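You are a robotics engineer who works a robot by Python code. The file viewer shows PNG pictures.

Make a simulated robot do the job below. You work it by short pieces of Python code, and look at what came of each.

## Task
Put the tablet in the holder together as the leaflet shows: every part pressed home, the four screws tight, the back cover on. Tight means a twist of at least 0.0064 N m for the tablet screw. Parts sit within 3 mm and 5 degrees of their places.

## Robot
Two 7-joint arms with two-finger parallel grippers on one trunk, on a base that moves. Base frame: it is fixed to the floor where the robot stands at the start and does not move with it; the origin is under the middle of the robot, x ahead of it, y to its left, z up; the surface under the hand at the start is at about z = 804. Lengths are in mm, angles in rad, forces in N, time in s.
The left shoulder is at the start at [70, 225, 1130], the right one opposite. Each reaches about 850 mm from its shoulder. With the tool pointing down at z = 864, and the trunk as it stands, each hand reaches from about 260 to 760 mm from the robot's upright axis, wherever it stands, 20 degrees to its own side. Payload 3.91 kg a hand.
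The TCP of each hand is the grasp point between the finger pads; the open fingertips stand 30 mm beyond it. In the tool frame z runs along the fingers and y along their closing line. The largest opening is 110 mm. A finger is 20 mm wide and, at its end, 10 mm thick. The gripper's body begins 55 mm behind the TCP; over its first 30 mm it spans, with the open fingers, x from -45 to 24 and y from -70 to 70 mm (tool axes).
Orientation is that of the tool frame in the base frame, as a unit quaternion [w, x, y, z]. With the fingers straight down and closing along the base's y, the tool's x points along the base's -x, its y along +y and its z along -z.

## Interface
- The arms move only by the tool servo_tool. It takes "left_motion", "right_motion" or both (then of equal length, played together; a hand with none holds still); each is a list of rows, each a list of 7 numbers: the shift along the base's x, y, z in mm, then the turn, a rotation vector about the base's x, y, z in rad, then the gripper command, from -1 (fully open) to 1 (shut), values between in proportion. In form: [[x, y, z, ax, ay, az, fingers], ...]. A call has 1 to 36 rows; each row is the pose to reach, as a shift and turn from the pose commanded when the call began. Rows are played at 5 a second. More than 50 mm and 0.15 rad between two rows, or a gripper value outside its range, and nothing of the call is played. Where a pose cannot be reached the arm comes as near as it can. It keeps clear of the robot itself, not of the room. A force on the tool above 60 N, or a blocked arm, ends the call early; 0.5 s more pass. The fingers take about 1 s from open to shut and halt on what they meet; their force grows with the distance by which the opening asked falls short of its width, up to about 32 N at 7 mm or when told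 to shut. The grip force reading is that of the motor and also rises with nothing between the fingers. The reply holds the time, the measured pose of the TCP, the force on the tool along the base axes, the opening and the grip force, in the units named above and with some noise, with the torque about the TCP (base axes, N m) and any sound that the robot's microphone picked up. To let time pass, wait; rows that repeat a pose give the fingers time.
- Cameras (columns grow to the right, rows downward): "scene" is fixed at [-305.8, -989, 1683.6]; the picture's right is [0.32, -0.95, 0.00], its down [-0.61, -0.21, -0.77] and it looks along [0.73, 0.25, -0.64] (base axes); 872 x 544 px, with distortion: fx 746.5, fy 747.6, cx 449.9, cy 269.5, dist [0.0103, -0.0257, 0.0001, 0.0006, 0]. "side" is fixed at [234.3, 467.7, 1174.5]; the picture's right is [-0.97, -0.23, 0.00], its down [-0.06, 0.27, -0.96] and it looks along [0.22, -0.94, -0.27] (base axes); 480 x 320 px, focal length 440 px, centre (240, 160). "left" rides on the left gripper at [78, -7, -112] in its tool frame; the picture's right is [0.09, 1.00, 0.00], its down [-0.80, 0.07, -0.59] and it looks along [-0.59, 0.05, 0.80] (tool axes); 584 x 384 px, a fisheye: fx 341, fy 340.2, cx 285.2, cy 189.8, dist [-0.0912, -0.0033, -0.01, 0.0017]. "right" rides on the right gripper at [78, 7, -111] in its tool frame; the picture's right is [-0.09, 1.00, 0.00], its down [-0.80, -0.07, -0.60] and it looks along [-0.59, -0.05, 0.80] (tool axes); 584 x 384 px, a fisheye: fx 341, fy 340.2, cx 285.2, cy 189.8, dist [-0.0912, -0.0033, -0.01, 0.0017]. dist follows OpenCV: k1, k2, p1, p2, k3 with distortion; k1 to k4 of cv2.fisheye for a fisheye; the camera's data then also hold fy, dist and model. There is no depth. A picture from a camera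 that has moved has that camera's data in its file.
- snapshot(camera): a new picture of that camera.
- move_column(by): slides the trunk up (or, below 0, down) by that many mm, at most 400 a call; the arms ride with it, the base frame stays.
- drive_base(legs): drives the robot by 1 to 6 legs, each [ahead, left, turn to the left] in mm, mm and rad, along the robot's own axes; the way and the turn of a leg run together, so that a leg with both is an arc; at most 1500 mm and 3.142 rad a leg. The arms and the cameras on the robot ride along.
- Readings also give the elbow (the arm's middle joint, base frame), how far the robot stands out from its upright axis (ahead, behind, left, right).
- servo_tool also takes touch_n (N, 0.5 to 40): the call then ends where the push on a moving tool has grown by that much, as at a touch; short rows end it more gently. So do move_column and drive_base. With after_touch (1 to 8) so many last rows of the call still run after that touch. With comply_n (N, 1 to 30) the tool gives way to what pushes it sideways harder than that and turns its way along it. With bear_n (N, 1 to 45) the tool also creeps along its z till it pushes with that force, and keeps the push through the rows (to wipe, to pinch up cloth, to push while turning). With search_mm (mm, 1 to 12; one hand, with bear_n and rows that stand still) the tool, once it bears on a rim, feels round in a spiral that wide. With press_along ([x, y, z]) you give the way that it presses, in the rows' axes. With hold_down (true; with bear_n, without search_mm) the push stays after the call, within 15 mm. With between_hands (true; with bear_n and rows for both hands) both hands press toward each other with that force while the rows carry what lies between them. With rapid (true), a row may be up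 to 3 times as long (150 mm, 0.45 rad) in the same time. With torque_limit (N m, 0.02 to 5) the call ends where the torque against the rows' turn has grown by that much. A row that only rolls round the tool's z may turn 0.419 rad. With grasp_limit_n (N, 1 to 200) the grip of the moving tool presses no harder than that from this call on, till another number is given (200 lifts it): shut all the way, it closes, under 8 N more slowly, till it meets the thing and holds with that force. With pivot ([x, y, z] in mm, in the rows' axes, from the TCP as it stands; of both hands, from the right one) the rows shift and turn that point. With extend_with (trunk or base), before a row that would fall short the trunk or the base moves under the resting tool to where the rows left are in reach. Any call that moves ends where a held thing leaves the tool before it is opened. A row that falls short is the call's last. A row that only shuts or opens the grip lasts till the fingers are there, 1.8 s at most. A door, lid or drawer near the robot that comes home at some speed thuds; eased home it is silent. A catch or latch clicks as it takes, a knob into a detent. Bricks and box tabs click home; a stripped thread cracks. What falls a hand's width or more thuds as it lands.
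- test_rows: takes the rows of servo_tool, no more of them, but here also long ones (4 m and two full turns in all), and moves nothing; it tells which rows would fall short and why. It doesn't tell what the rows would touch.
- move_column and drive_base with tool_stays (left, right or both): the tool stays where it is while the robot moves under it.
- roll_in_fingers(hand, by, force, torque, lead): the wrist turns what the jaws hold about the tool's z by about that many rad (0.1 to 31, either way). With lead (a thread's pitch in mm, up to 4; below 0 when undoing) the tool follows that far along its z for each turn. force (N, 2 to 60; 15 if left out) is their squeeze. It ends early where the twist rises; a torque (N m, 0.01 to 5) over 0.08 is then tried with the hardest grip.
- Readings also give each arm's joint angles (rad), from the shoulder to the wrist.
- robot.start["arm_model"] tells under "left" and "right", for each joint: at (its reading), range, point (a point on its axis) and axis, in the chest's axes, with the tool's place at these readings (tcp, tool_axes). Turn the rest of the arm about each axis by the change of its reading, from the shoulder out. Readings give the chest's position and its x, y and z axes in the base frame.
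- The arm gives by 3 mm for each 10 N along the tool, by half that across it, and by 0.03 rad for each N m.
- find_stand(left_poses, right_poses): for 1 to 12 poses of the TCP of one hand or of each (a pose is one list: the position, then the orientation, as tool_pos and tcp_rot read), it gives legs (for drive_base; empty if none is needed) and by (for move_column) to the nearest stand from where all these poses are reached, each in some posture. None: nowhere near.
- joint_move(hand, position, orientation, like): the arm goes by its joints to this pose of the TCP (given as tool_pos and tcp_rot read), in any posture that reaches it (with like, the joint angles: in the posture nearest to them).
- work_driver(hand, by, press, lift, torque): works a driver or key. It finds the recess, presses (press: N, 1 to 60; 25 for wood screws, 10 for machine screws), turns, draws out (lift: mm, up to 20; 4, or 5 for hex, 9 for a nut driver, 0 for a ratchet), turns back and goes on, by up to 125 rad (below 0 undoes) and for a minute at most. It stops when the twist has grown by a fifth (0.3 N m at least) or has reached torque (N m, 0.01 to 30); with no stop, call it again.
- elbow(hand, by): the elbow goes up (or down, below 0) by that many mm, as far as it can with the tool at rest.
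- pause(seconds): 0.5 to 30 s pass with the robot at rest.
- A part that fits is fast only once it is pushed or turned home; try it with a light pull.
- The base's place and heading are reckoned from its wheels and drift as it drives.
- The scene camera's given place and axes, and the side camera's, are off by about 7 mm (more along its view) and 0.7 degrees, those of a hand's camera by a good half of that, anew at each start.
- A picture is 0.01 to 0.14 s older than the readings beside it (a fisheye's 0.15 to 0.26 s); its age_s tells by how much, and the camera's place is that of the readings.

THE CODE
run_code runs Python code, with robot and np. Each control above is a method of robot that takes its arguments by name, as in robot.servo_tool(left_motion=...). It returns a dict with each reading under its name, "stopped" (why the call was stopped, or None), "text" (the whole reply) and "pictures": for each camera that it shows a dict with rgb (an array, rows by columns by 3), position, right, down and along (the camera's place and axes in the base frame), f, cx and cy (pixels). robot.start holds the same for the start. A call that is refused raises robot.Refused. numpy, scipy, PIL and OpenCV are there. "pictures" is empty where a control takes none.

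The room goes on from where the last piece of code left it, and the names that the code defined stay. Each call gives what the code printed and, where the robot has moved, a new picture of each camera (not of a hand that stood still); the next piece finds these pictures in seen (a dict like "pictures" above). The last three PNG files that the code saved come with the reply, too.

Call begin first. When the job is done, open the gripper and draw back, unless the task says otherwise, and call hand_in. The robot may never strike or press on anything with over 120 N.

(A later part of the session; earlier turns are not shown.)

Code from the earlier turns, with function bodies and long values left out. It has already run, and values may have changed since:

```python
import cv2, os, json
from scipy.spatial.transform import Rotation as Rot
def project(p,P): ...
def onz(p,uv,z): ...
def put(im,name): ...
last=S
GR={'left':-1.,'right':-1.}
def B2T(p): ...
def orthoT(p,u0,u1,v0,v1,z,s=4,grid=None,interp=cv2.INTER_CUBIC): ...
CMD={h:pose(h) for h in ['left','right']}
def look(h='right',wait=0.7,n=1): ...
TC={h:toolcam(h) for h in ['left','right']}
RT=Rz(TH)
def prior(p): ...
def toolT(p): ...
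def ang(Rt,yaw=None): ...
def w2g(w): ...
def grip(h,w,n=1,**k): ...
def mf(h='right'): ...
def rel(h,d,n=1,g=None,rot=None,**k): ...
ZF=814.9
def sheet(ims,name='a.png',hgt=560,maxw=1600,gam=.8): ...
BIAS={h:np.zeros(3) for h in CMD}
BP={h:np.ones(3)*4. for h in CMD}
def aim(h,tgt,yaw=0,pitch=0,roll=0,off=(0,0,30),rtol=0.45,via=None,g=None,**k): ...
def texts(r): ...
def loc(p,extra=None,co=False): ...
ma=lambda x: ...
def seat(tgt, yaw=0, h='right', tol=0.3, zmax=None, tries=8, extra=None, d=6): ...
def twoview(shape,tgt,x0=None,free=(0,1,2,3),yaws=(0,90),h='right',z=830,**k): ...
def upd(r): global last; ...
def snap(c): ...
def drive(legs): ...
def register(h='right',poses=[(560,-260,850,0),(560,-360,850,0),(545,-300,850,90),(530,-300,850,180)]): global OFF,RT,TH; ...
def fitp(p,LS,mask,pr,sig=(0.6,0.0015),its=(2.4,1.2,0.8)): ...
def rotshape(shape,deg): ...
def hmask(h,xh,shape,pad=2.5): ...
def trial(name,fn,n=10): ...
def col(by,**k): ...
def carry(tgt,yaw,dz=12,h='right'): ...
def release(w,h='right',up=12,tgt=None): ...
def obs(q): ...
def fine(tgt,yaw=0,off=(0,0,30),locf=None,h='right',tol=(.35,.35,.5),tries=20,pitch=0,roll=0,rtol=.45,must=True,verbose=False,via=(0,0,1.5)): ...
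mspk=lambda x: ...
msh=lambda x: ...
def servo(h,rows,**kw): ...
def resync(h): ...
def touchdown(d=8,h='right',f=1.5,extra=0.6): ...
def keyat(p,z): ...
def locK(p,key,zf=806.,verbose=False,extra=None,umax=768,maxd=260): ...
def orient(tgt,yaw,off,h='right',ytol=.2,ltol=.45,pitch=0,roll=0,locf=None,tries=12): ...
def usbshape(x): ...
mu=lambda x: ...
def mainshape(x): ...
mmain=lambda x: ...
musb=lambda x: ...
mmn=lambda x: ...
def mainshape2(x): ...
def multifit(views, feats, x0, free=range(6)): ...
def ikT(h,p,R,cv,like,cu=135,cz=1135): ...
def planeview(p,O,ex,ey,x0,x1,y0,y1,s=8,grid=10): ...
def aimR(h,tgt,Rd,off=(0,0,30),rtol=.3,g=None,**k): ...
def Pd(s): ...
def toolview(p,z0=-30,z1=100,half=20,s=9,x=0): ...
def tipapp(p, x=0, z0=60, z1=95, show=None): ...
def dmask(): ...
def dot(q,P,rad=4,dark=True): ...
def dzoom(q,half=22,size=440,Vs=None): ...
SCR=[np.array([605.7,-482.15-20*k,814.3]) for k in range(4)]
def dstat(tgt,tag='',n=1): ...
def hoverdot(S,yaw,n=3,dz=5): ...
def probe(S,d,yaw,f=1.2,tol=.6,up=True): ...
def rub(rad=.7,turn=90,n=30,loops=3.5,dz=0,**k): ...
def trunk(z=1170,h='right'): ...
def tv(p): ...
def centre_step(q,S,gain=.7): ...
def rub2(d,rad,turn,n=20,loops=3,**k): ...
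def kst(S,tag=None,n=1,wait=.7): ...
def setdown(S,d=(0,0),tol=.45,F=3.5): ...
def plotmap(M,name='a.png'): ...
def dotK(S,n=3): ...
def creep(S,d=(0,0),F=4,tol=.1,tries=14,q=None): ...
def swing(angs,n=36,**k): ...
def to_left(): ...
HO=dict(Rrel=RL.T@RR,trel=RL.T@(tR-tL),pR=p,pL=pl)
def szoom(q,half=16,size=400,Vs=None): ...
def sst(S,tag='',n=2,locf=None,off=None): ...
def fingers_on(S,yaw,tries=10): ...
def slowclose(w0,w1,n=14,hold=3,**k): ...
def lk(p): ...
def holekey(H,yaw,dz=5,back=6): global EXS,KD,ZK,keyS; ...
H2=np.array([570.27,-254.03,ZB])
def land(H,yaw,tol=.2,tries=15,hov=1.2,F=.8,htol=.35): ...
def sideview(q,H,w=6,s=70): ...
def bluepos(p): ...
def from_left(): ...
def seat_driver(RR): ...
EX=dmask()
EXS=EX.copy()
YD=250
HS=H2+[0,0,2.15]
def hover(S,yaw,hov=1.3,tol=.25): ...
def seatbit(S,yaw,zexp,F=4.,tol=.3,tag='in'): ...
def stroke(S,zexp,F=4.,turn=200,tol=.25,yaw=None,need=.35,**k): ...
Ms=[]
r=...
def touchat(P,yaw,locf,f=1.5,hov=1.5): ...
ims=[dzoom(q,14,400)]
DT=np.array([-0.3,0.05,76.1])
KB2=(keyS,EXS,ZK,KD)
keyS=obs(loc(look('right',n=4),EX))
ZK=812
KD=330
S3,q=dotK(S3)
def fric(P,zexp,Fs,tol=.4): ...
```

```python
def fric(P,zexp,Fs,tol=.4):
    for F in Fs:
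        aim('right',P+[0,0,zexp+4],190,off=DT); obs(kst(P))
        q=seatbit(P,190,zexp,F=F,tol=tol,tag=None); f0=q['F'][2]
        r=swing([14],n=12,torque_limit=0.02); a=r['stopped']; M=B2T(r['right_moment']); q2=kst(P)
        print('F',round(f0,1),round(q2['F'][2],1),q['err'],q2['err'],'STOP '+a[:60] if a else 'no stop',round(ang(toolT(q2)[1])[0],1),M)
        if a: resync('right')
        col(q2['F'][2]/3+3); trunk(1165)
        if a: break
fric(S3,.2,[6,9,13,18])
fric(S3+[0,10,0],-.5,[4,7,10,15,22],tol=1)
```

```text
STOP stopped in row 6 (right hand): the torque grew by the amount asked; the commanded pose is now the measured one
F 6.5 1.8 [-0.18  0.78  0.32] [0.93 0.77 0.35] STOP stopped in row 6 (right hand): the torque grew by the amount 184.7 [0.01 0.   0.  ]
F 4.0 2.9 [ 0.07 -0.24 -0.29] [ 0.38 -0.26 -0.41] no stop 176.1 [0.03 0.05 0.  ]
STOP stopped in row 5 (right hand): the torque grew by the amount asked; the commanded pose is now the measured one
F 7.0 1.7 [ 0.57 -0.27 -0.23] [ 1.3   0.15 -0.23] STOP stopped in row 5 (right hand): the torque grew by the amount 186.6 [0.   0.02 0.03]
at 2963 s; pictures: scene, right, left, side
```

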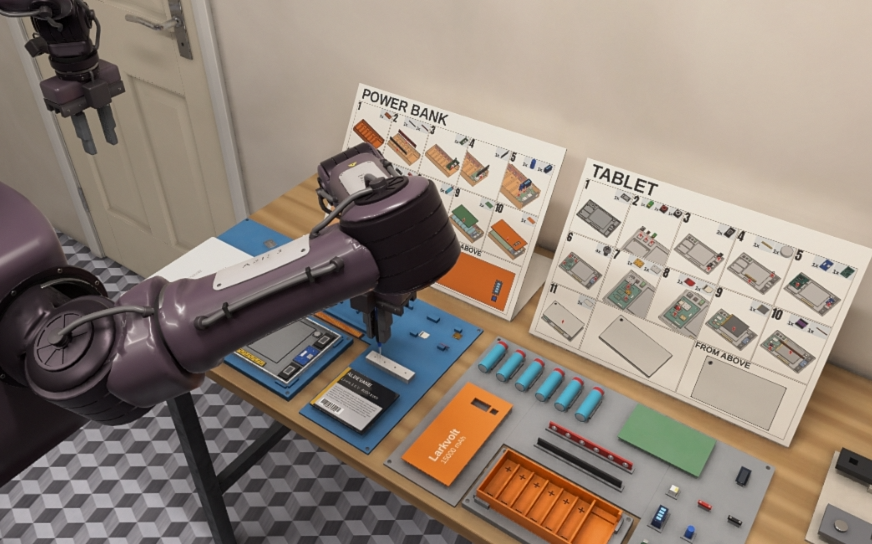

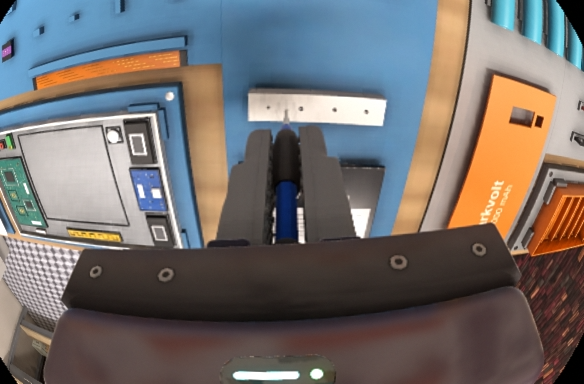

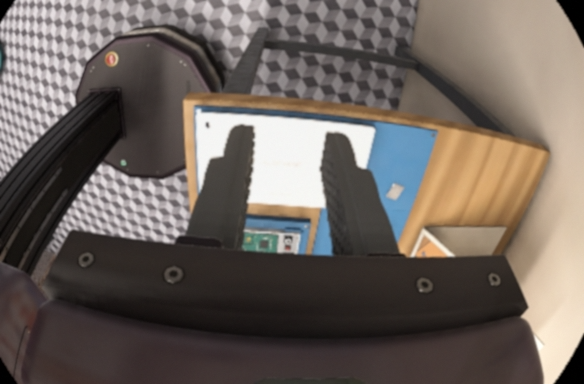

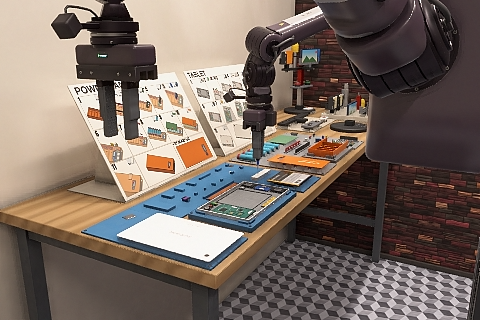

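```python
PB=S3+[0,10,0]
for F in [2,3,3.5,4,4.5,5,5.5]:
    aim('right',PB+[0,0,3.5],190,off=DT); obs(kst(PB))
    aim('right',PB+[0,0,.6],190,off=DT); 
    r=servo('right',[[0,0,0,0,0,0,GR['right']]]*8,bear_n=F); f0=mf('right')[2]; t1=texts(r); upd(robot.pause(seconds=.6)); f1=mf('right')[2]
    r=swing([40],n=20,torque_limit=0.02,bear_n=F); a=r['stopped']; f2=B2T(r['right_contact_force'])[2]; upd(robot.pause(seconds=.6)); f3=mf('right')[2]
    print(F,'F',f0,f1,f2,f3,'STOP '+a[:25] if a else 'no stop',t1,texts(r)[:2])
    resync('right'); rel('right',(0,0,5),n=2)
```

```text
2 F 1.81 1.92 1.3 2.15 no stop [] []
3 F 2.9 2.43 4.9 4.31 no stop [] []
3.5 F 3.25 4.32 3.5 4.07 no stop [] []
STOP stopped in row 6 (right hand): the torque grew by the amount asked; the commanded pose is now the measured one
4 F 3.93 3.94 2.2 1.63 STOP stopped in row 6 (right h [] ['stopped in row 6 (right hand): the torque grew by the amount asked; the commanded pose is now the measured one']
STOP stopped in row 3 (right hand): the torque grew by the amount asked; the commanded pose is now the measured one
4.5 F 3.79 4.48 1.6 1.6 STOP stopped in row 3 (right h [] ['stopped in row 3 (right hand): the torque grew by the amount asked; the commanded pose is now the measured one']
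STOP stopped in row 3 (right hand): the torque grew by the amount asked; the commanded pose is now the measured one
5 F 4.66 3.73 1.6 1.65 STOP stopped in row 3 (right h [] ['stopped in row 3 (right hand): the torque grew by the amount asked; the commanded pose is now the measured one']
STOP stopped in row 2 (right hand): the torque grew by the amount asked; the commanded pose is now the measured one
5.5 F 5.23 6.27 2.2 1.61 STOP stopped in row 2 (right h [] ['stopped in row 2 (right hand): the torque grew by the amount asked; the commanded pose is now the measured one']
at 3036 s; pictures: scene, side
```

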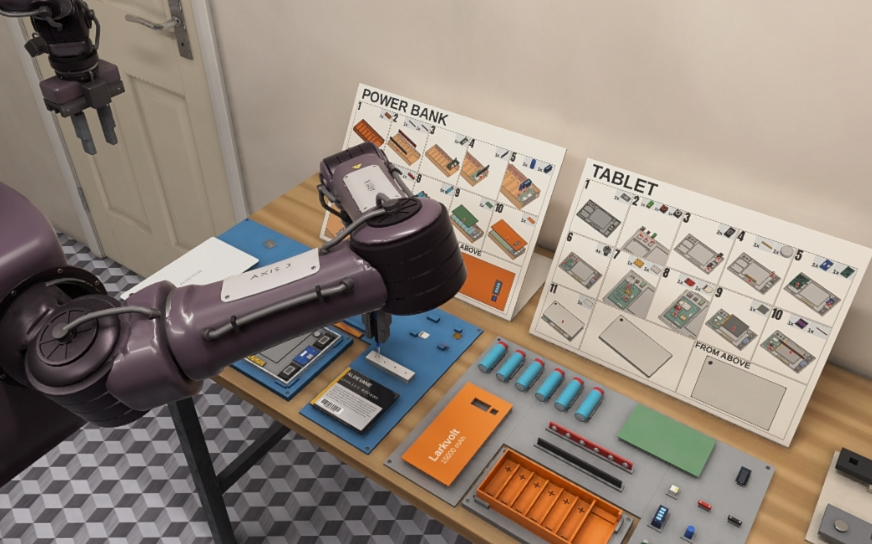

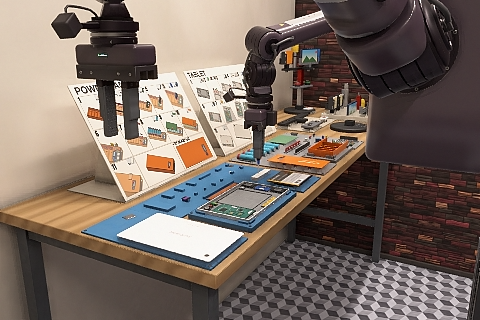

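```python
def bear(F,n=6):
    r=servo('right',[[0,0,0,0,0,0,GR['right']]]*n,bear_n=F); BP['right']=BP['right']+[0,0,3]; return r
def rollrows(a,lift=0,step=23):
    R=CMD['right'][1]; z=R[:,2]; n=int(np.ceil(abs(a)/step)); g=GR['right']; up=np.array([0,0,lift*1.])
    return ([[float(x) for x in np.r_[up,0,0,0,g]]]*2 if lift else [])+[[float(x) for x in np.r_[up,z*np.radians(a)*(i+1)/n,g]] for i in range(n)]
def onhead(S,zexp,F=1.7,tol=.5,need=.7):
    for j in range(8):
        for i in range(20):
            aim('right',S+[0,0,zexp+1.6],YD,off=DT,via=np.array([0,0,1.]) if i else None); q=obs(kst(S)); e=q['err']
            if np.hypot(*e[:2])<tol and e[2]>zexp+.3: break
        else: raise RuntimeError('no hover')
        if e[2]-zexp>.9: col(-(e[2]-zexp-.5))
        r=bear(F); q=kst(S)
        if texts(r): print(texts(r))
        if np.hypot(*q['err'][:2])<need and q['F'][2]>.5: return q
        rel('right',(0,0,3),n=2); obs(kst(S))
    raise RuntimeError('not on head')
def stroke2(S,zexp,F=1.7,turn=200,speed=7.5):
    q=onhead(S,zexp,F)
    r=swing([turn],n=int(np.ceil(turn/speed)),bear_n=F,torque_limit=0.02); BP['right']=BP['right']+[0,0,3]; tx=texts(r); f=B2T(r['right_contact_force'])[2]
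    qq=loc(look('right'),EX); e2=toolT(qq)[0]+toolT(qq)[1]@DT-S; print('start',q['err'],round(q['F'][2],1),'end',e2,round(f,1),tx)
    if r['stopped']:
        resync('right'); turn=(YD-ang(toolT(qq)[1])[0])%360
    r=servo('right',rollrows(-turn,lift=3.5))
    if texts(r): print(texts(r))
    aim('right',S+[0,0,zexp+3],YD,off=DT); obs(kst(S)); trunk_ok=abs(last['chest position'][2]-1160)<25
    if not trunk_ok: trunk(1165); obs(kst(S))
    return q['err'][2],tx
keyS,EXS,ZK,KD=KB2
aim('right',(590,-400,850),220,off=DT); aim('right',HS+[0,0,12],YD,off=DT); obs(kst(HS)); z=-1.2; ZS=[]
for i in range(5):
    z,tx=stroke2(HS,z-.15); ZS.append(z)
    if tx: break
```

```text
start [ 0.16  0.13 -1.47] 2.2 end [-1.13  1.24 -2.73] 1.0 []
start [-0.26  0.44 -1.19] 1.8 end [-1.36  0.45 -1.17] 0.5 []
start [ 0.55 -0.08 -1.31] 2.7 end [ 0.21 -0.33 -1.32] 2.1 []
start [-0.27 -0.21 -1.45] 1.6 end [-0.62 -0.41 -1.45] 2.2 []
start [-0.37  0.23 -1.65] 2.6 end [-1.46  0.9  -2.66] 1.9 []
at 3134 s; pictures: scene, right, left, side
```

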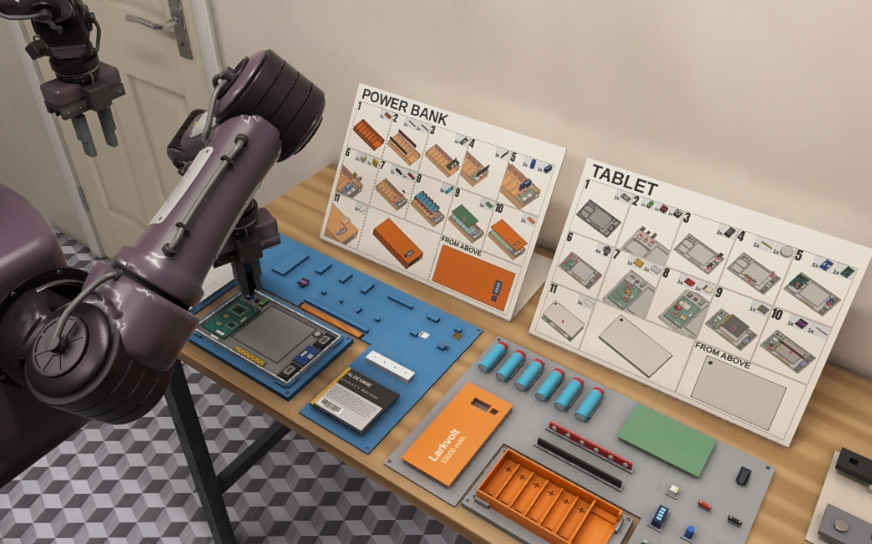

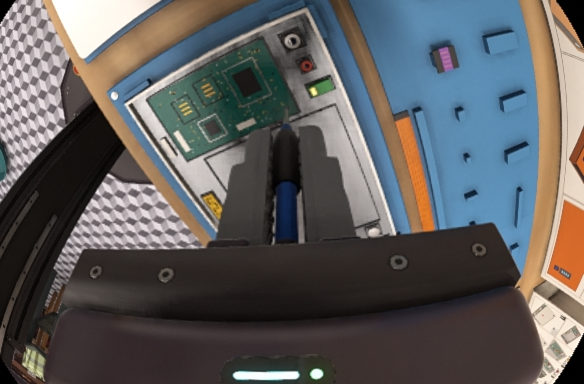

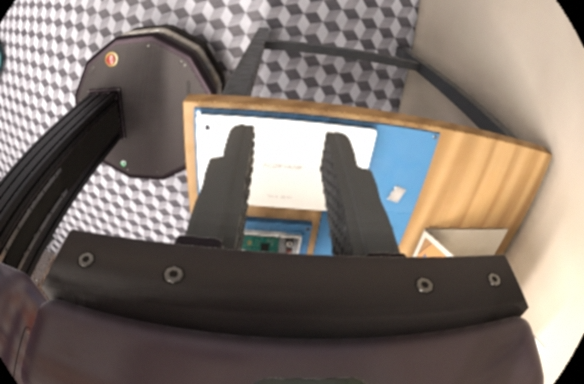

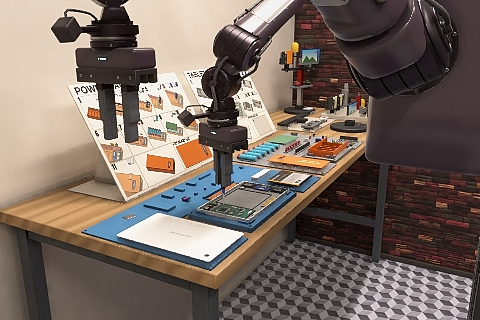

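```python
DP=np.array([0,.4,0])
def swing(angs,n=36,**k):
    R=CMD['right'][1]; z=R[:,2]; pts=np.interp(np.arange(1,n+1)/n,np.r_[0,np.cumsum(np.abs(np.diff(np.r_[0,angs])))]/np.abs(np.diff(np.r_[0,angs])).sum(),np.r_[0,angs])
    rows=[]; w=R@(DT+DP)
    for a in pts:
        rvv=z*np.radians(a); d=w-Rot.from_rotvec(rvv).apply(w); rows.append([float(x) for x in np.r_[d,rvv,GR['right']]])
    return servo('right',rows,**k)
for i in range(6):
    z,tx=stroke2(HS,z-.12,turn=180); ZS.append(z)
    if tx: break
```

```text
Traceback (most recent call last):
  File "code170", line 9, in <module>
    z,tx=stroke2(HS,z-.12,turn=180); ZS.append(z)
         ~~~~~~~^^^^^^^^^^^^^^^^^^^
  File "code169", line 19, in stroke2
    q=onhead(S,zexp,F)
  File "code169", line 11, in onhead
    else: raise RuntimeError('no hover')
          ^^^^^^^^^^^^^^^^^^^^^^^^^^^^^^
RuntimeError: no hover
at 3161 s; pictures: scene, side
```

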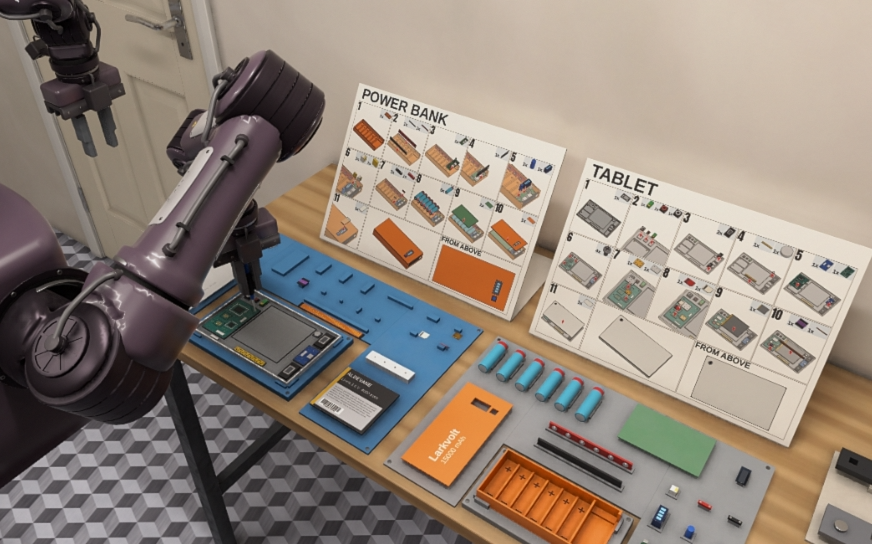

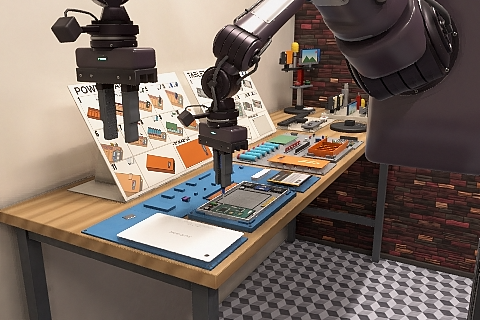

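```python
print(z,BIAS,BP,last['right_joint angles'],last['chest position'])
for i in range(6):
    aim('right',HS+[0,0,z+2.5],YD,off=DT,via=np.array([0,0,1.])); q=obs(kst(HS,'')); print(q['n'],q['rms'],ang(toolT(q)[1]),BIAS['right'],BP['right'])
put(dzoom(q,14,400),'a.png')
```

```text
-1.6456880667374207 {'left': array([-0.25,  2.63, -0.96]), 'right': array([-0.32, -0.49, -7.36])} {'left': array([71.51, 71.51, 71.51]), 'right': array([54.97, 54.97, 60.99])} [2.124, 0.007, -2.208, 1.71, -0.878, 0.464, -1.105] [  54.63 -302.45 1160.94]
   [-0.21  0.98 -1.78] F [-0.1  -0.1   1.76]
121 0.16039481548785317 [250.25  -0.02  -0.01] [-0.32 -0.49 -7.36] [54.98 54.98 61.  ]
   [-0.31  0.36 -1.68] F [0.28 0.77 2.34]
121 0.17422531312064393 [250.25  -0.08   0.21] [-0.32 -0.49 -7.36] [54.98 54.98 61.  ]
   [-0.31  0.27 -1.68] F [0.23 0.74 2.15]
121 0.1611171242355175 [250.23  -0.08   0.16] [-0.32 -0.49 -7.36] [54.98 54.98 61.01]
   [-1.09 -0.44 -2.37] F [-0.57 -1.   -0.01]
120 0.18373918585912405 [250.28  -0.17  -0.01] [-0.32 -0.49 -7.36] [54.99 54.99 61.01]
   [-0.3  -0.38 -1.74] F [ 0.03 -0.39  1.88]
121 0.16768807705650346 [250.29  -0.05  -0.  ] [-0.32 -0.49 -7.36] [54.99 54.99 61.01]
   [-0.08 -0.54 -1.85] F [-0.45  0.59  1.95]
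121 0.1874651958170466 [250.32  -0.19   0.06] [-0.32 -0.49 -7.36] [55.   55.   61.02]
at 3169 s; pictures: scene, side, a.png
```

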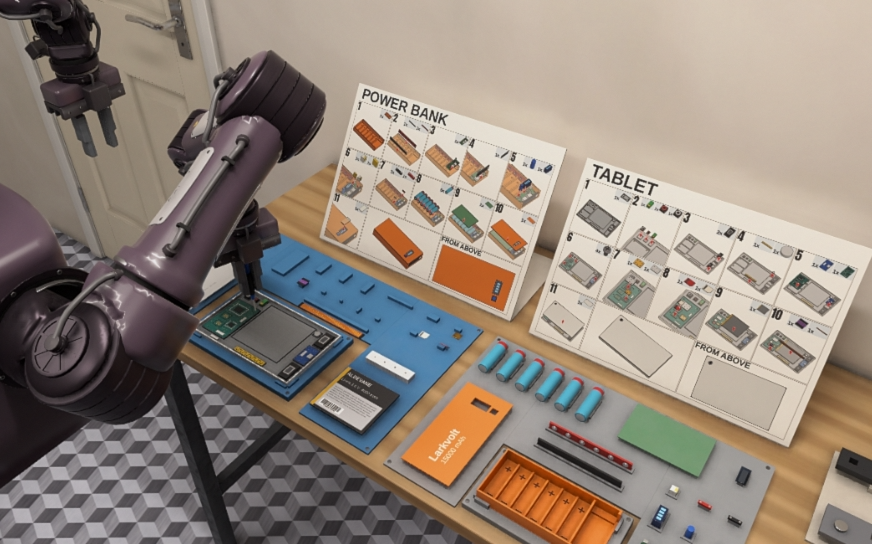

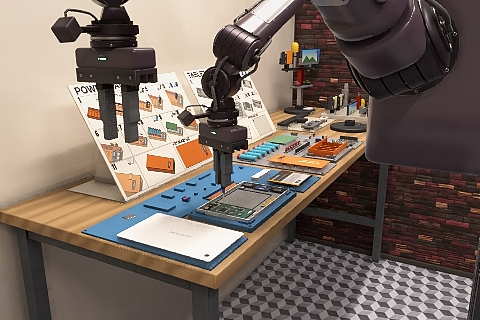

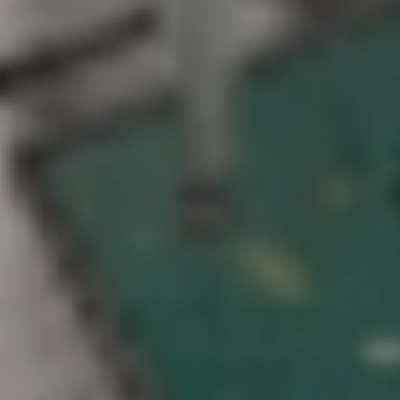

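```python
def zsync(q,F):
    BIAS['right'][2]=toolT(q)[0][2]-max(F,0)/3.-B2T(CMD['right'][0])[2]; BP['right'][2]=2.
def onhead(S,zexp,F=1.7,tol=.5,need=.7):
    for j in range(8):
        for i in range(20):
            aim('right',S+[0,0,zexp+1.7],YD,off=DT,via=np.array([0,0,1.]) if i else None); q=obs(kst(S)); e=q['err']
            if q['F'][2]>.8: rel('right',(0,0,3),n=2); BP['right'][2]=4; obs(kst(S)); continue
            if np.hypot(*e[:2])<tol and e[2]>zexp+.3: break
        else: raise RuntimeError('no hover')
        if e[2]-zexp>1.: col(-(e[2]-zexp-.5))
        r=bear(F); q=kst(S); zsync(q,q['F'][2])
        if texts(r): print(texts(r))
        if np.hypot(*q['err'][:2])<need and q['F'][2]>.5: return q
        rel('right',(0,0,3.5),n=2); obs(kst(S))
    raise RuntimeError('not on head')
def stroke2(S,zexp,F=1.7,turn=180,speed=7.5):
    q=onhead(S,zexp,F)
    r=swing([turn],n=int(np.ceil(turn/speed)),bear_n=F,torque_limit=0.02); tx=texts(r); f=B2T(r['right_contact_force'])[2]
    qq=loc(look('right'),EX); e2=toolT(qq)[0]+toolT(qq)[1]@DT-S; f=mf('right')[2]; print('start',q['err'],round(q['F'][2],1),'end',e2,round(f,1),tx)
    if r['stopped']:
        resync('right'); turn=(YD-ang(toolT(qq)[1])[0])%360
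    else: zsync(qq,f)
    r=servo('right',rollrows(-turn,lift=3.5+max(0,q['err'][2]-e2[2])))
    if texts(r): print(texts(r))
    obs(kst(S))
    if abs(last['chest position'][2]-1160)>25: trunk(1165); obs(kst(S))
    return q['err'][2],tx
rel('right',(0,0,5),n=2); obs(kst(HS,'')); z=-1.7
for i in range(6):
    z,tx=stroke2(HS,z-.1); ZS.append(z)
    if tx: break
```

```text
[-0.77  0.12  1.18] F [0.28 0.1  0.21]
start [ 0.19  0.36 -1.74] 1.9 end [ 0.59  0.03 -1.75] 2.0 []
start [ 0.14  0.18 -1.89] 1.8 end [-0.24 -0.41 -1.8 ] 1.9 []
start [ 0.1   0.3  -2.08] 1.8 end [-0.62  0.43 -1.8 ] 1.9 []
start [ 0.04  0.41 -1.96] 2.0 end [ 0.01  1.25 -2.64] 2.1 []
start [-0.26  0.46 -2.11] 2.0 end [ 0.02 -0.38 -1.78] 2.3 []
start [-0.09  0.1  -1.96] 2.5 end [-0.22  0.21 -1.49] -0.1 []
at 3300 s; pictures: scene, left, side
```

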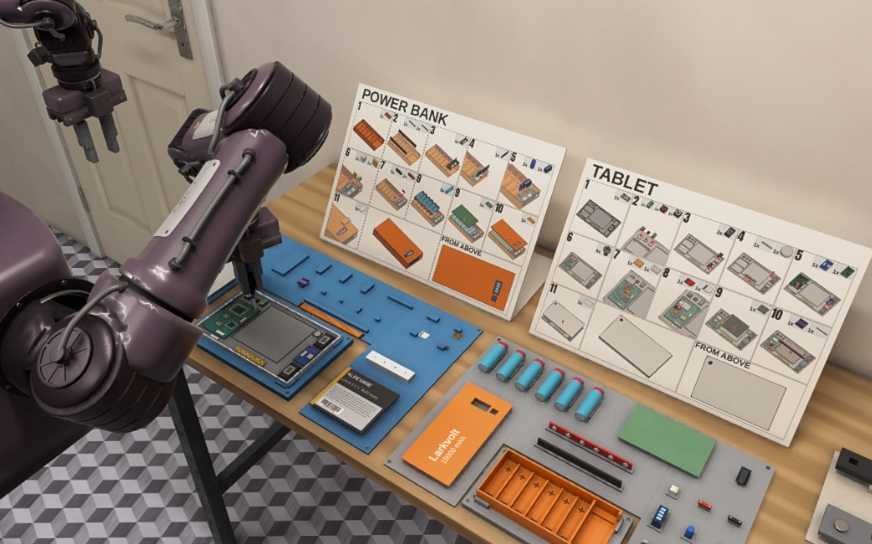

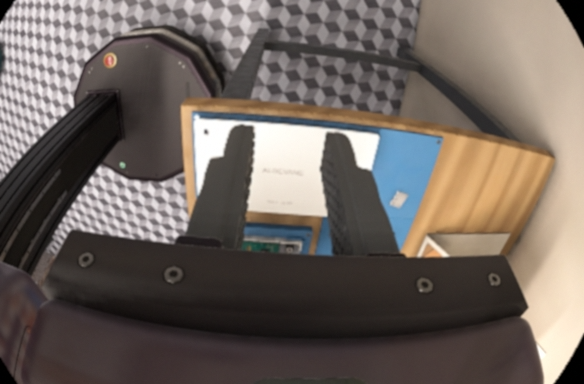

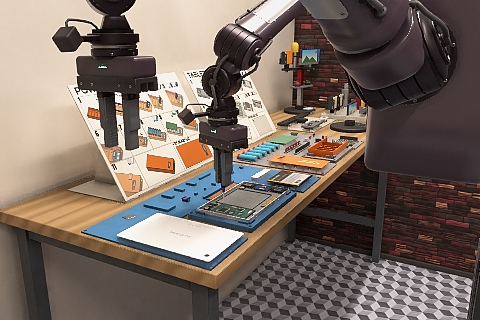

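```python
def newkey(S,zexp):
    global keyS
    aim('right',S+[0,0,zexp+3],YD,off=DT); q=obs(kst(S,n=4)); keyS=q
def heights(S,zexp,pts,F=2):
    out=[]
    for d,dz in pts:
        P=S+[d[0],d[1],0]; aim('right',P+[0,0,zexp+3],YD,off=DT); obs(kst(P))
        q=onhead(P,zexp+dz,F,tol=.6,need=.9); out.append(q['err'][2]); print('  ',d,q['err'],round(q['F'][2],1),q['n'],round(q['rms'],2)); rel('right',(0,0,4),n=2); obs(kst(P))
    return out
newkey(HS,-2)
hh=heights(HS,-2.0,[((0,0),0),((2.8,0),-.8),((0,0),0),((-2.8,0),-.8),((0,2.8),-.8)])
```

```text
(0, 0) [ 0.33  0.5  -2.01] 4.2 128 0.13
   (2.8, 0) [-0.27  0.06 -2.86] 1.9 127 0.17
   (0, 0) [-0.11  0.3  -1.92] 1.9 128 0.14
   (-2.8, 0) [ 0.06  0.08 -2.73] 2.0 126 0.16
   (0, 2.8) [ 0.51 -0.03 -2.74] 1.8 126 0.17
at 3335 s; pictures: scene, right, left, side
```

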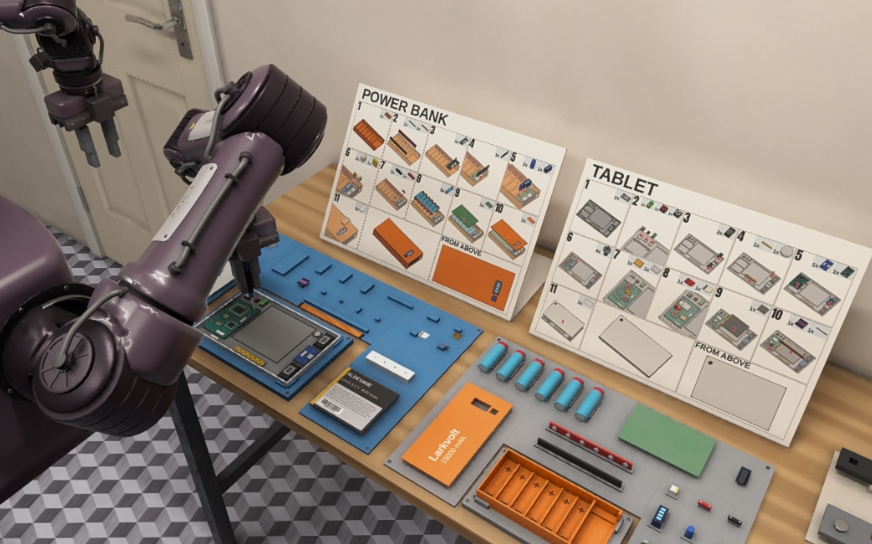

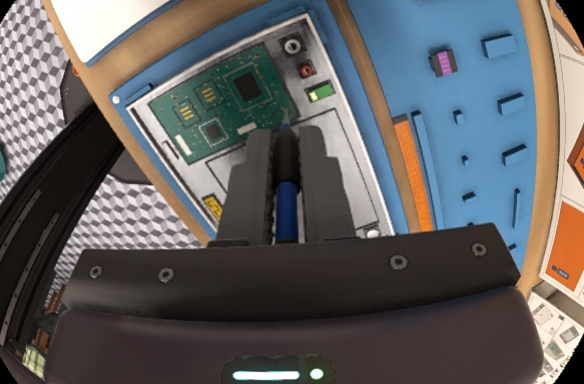

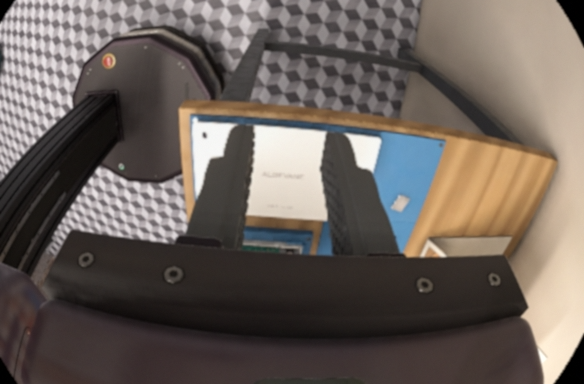

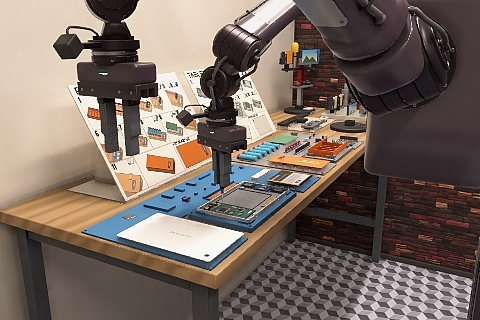

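```python
def give_left():
    global HO,EX
    p,pl=to_left()
    for j in range(4):
        t,R=toolT(p); rel_=R.T@(toolT(pl)[0]+toolT(pl)[1]@[0,0,24.5]-t)
        d=np.array([0,0.7,44.3])-rel_
        if np.abs(d).max()<1.1: break
        rel('left',R@d*.8,n=3); p=prior(look('right',n=2)); pl=prior(look('left'))
    print(rel_); im=toolview(p,half=30)
    grip('left',0,grasp_limit_n=30); p=prior(look('right',n=2)); print(last['left_grip_width'],last['left_grip_force'],mf('left'),mf('right'))
    assert 8.3<last['left_grip_width']<11
    grip('right',30,n=2); p=prior(look('right',n=3)); pl=prior(look('left',n=3)); print(bluepos(p))
    tR,RR=toolT(p); tL,RL=toolT(pl); HO=dict(Rrel=RL.T@RR,trel=RL.T@(tR-tL),pR=p,pL=pl); print(HO['trel'])
    rel('right',-RR[:,2]*100,n=8); EX=None
    sheet([im,toolview(p)],hgt=360,gam=1)
aim('right',HS+[0,0,60],150,off=DT); trunk(1140)
give_left()
cv=B2T(last['chest position'])[1]; rel('left',(0,280,70),n=10); aim('left',(560,cv+340,1030),-90,0)
aim('right',(570,-420,950),90,0,g=w2g(9))
```

```text
[-2.06 -1.46 46.39] [-0.11 -0.05  0.56]
[-0.03  0.51 44.82]
8.9 31.8 [0.05 0.09 0.13] [ 0.45 -0.28 -0.53]
[ 0.95 -0.72 49.81 -0.58]
[-43.97  -0.14  23.06]
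at 3372 s; pictures: scene, right, left, side, a.png
```

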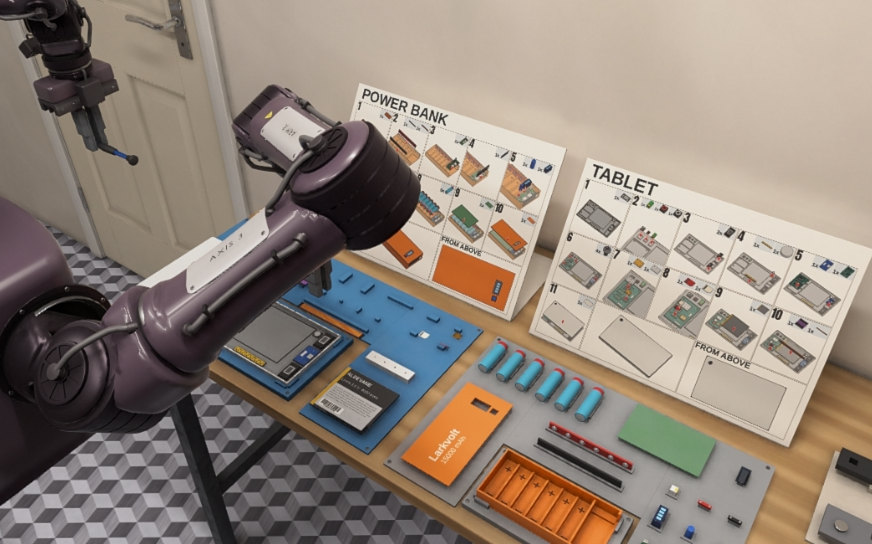

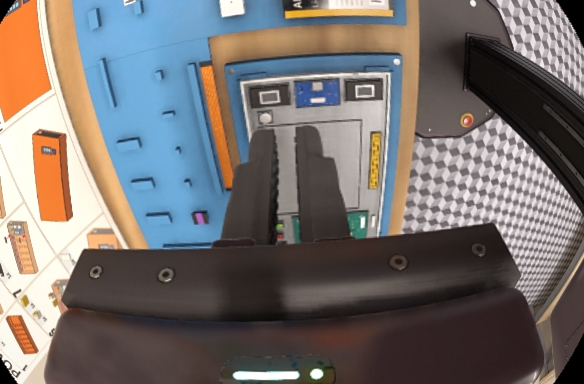

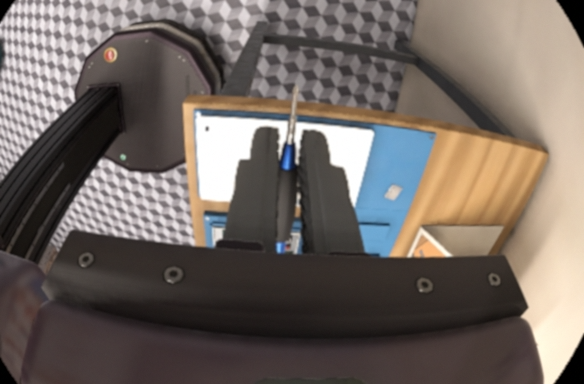

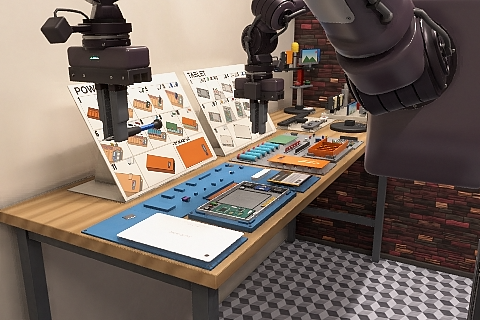

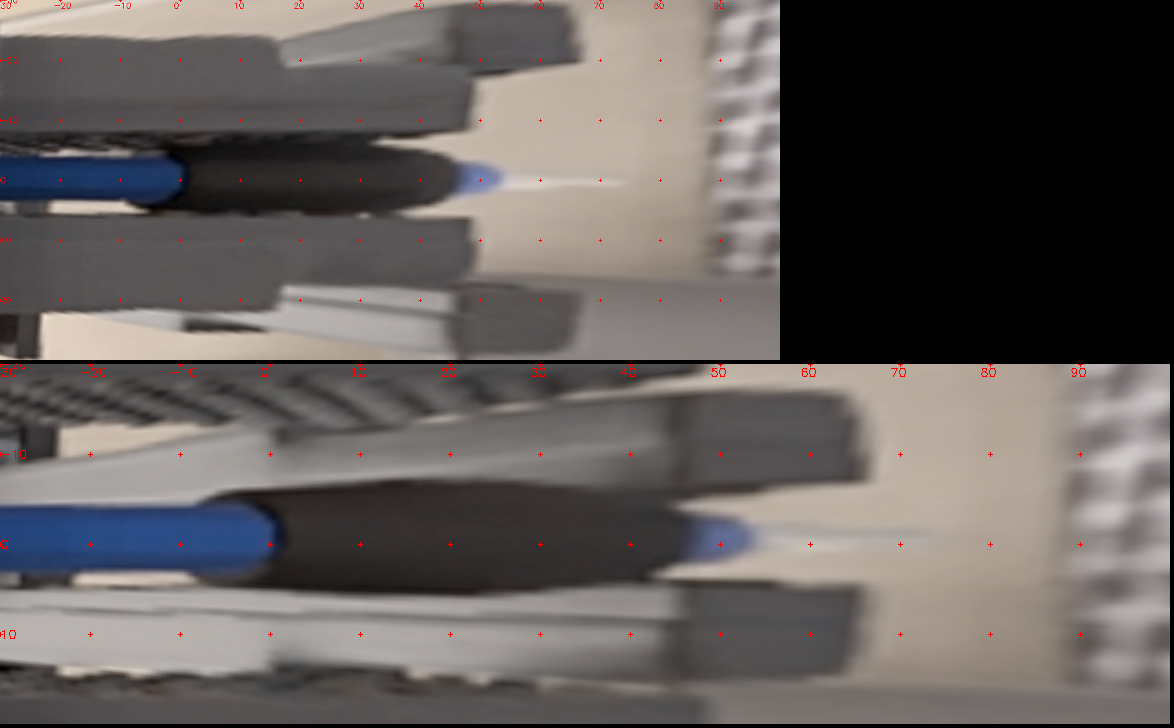

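```python
XS=np.array([7.2,-0.2,30])
def blockkey(k):
    global keyS,ZK,KD,EXS
    S=SCR[k].copy(); S[2]=814.
    aim('right',S+[-5,0,16],180,off=XS,g=w2g(9)); obs(loc(look('right')))
    orient(S+[-5,0,4],180,XS,ytol=1,ltol=.3,locf=lambda p:loc(p)); keyS=obs(loc(look('right',n=5))); ZK=812; KD=330
    EXS=np.ones((384,584),np.uint8); cv2.circle(EXS,tuple(int(x) for x in project(TC['right'],XS)),16,0,-1)
    Ps=[]
    for j in range(4):
        c=dot(keyS,SCR[j],rad=3); Ps.append(B2T(onz(keyS,c,814.2 if j>=k else 813.6))+[0,20*(j-k),0] if c is not None else np.full(3,np.nan))
    print(np.array(Ps),keyS['n']); return np.array(Ps)
Ps=blockkey(1)
put(orthoT(keyS,592,620,-560,-465,814,s=14),'a.png')
```

```text
orient 1 [-0.07  0.27 -0.43]
[[ 605.03 -502.5   813.6 ]
 [ 604.97 -502.4   814.2 ]
 [ 605.41 -502.79  814.2 ]
 [ 605.41 -502.95  814.2 ]] 63
at 3378 s; pictures: scene, right, side, a.png
```

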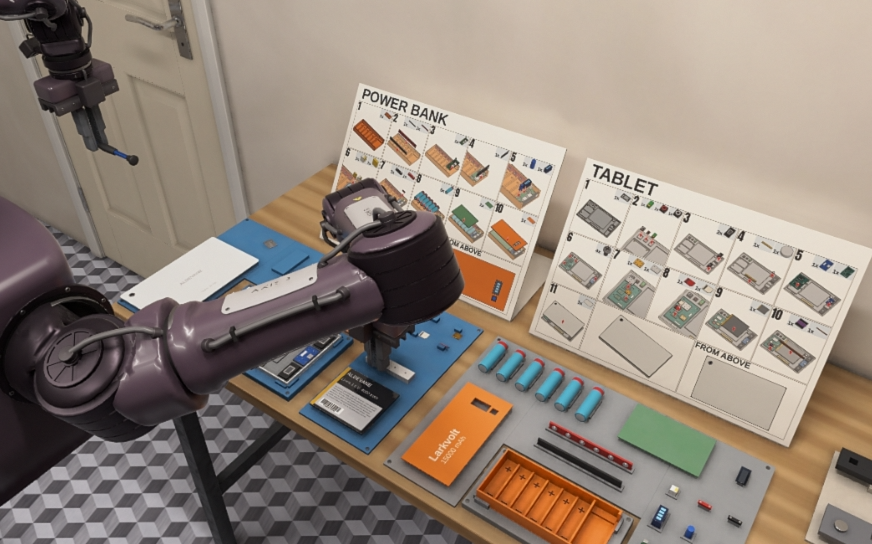

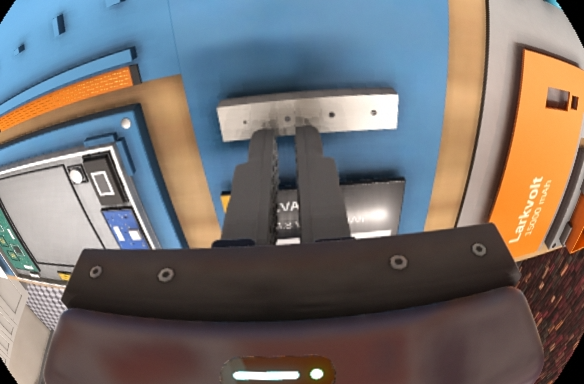

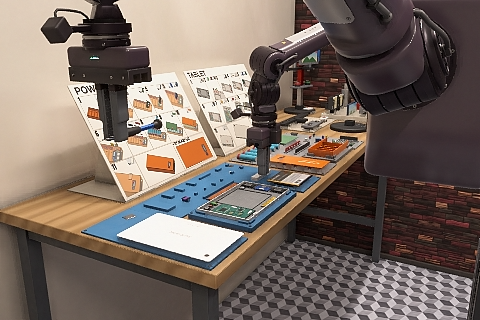

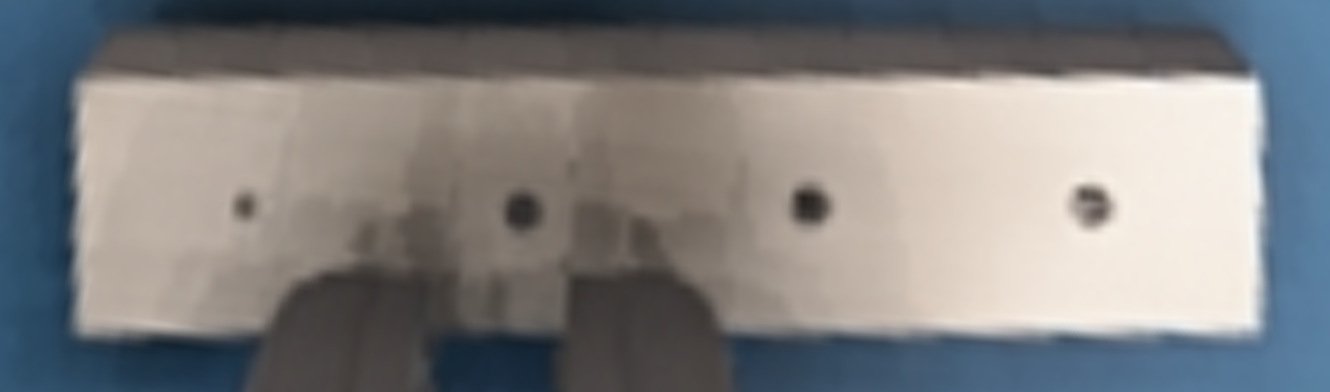

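```python
def fingers_on(S,yaw,tries=14,vt=.17):
    zc=S[2]+.8; first=True
    for j in range(tries):
        T=np.r_[S[:2],zc]
        for i in range(12):
            aim('right',T+[0,0,1.4],yaw,off=XS,via=np.array([0,0,1.5])); q=obs(lk(look('right'))); t,R=toolT(q); e=t+R@XS-T
            if abs(e[1])<.3 and abs(e[0])<.7 and e[2]>.4 and mf('right')[2]<.6: break
        dz=e[2]+.1; col(-dz)
        for i in range(7):
            q=sst(S,'down',n=1)
            if q['F'][2]>.45 and (not first or q['F'][2]>.9): break
            col(-.35); dz+=.35
        zc=S[2]+q['err'][2]; first=False
        if abs(q['err'][1])<vt and abs(q['err'][0])<.8 and abs(q['F'][1])<.7: return q
        col(dz)
    raise RuntimeError('not centred')
SH=np.array([605.0,-502.65,814.])
q=fingers_on(SH,180); ims=[szoom(q)]
r=slowclose(8,1.3,grasp_limit_n=6); print(texts(r)); q=sst(SH,'closed',n=3); ims.append(szoom(q))
sheet(ims,hgt=400)
```

```text
down [-0.46 -0.21  0.68] [180.07   0.34   0.07] F [ 1.02 -1.41  2.04] w 8.2 0.8
  down [0.09 0.48 0.69] [180.06   0.27   0.13] F [ 0.16 -0.66  1.58] w 8.2 0.5
  down [0.11 0.14 0.66] [180.07   0.29   0.1 ] F [ 0.23 -0.02  1.83] w 8.1 0.1
[]
  closed [-0.26 -0.3   0.63] [180.11  -0.03   0.03] F [-0.36  0.06  1.83] w 1.8 8.2
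at 3394 s; pictures: scene, right, side, a.png
```

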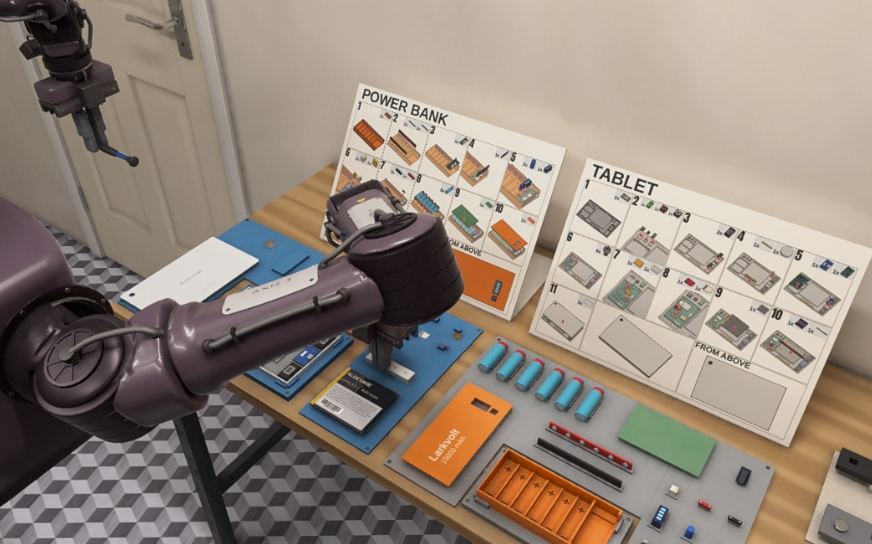

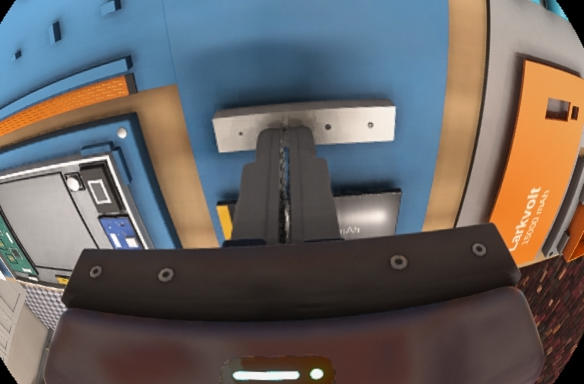

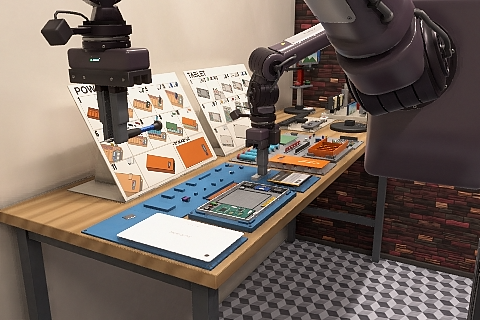

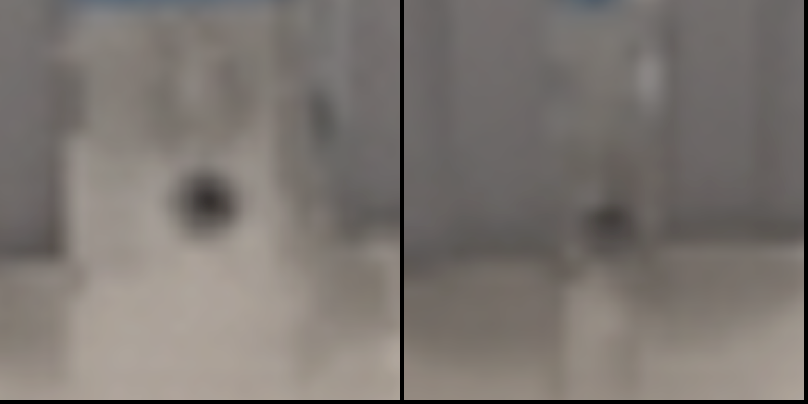

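```python
r=col(7); print(texts(r)); q=sst(SH,'up',n=5); ims=[szoom(q)]
r=col(6); q=sst(SH,'up',n=5); ims.append(szoom(q))
rel('right',(3,8,0),n=2); q=sst(SH,'side',n=6); ims.append(szoom(q)); pS1=q
sheet(ims,hgt=500)
```

```text
[]
  up [-0.47 -0.03  7.55] [180.08  -0.26   0.07] F [-0.42 -0.41 -0.16] w 1.8 7.7
  up [-0.2  -0.42 13.24] [180.07  -0.32   0.16] F [-0.08 -0.15 -0.03] w 1.8 8.7
  side [ 2.35  7.43 14.04] [180.08  -0.28   0.1 ] F [-0.06 -0.21  0.22] w 1.8 9.0
at 3398 s; pictures: scene, right, left, side, a.png
```

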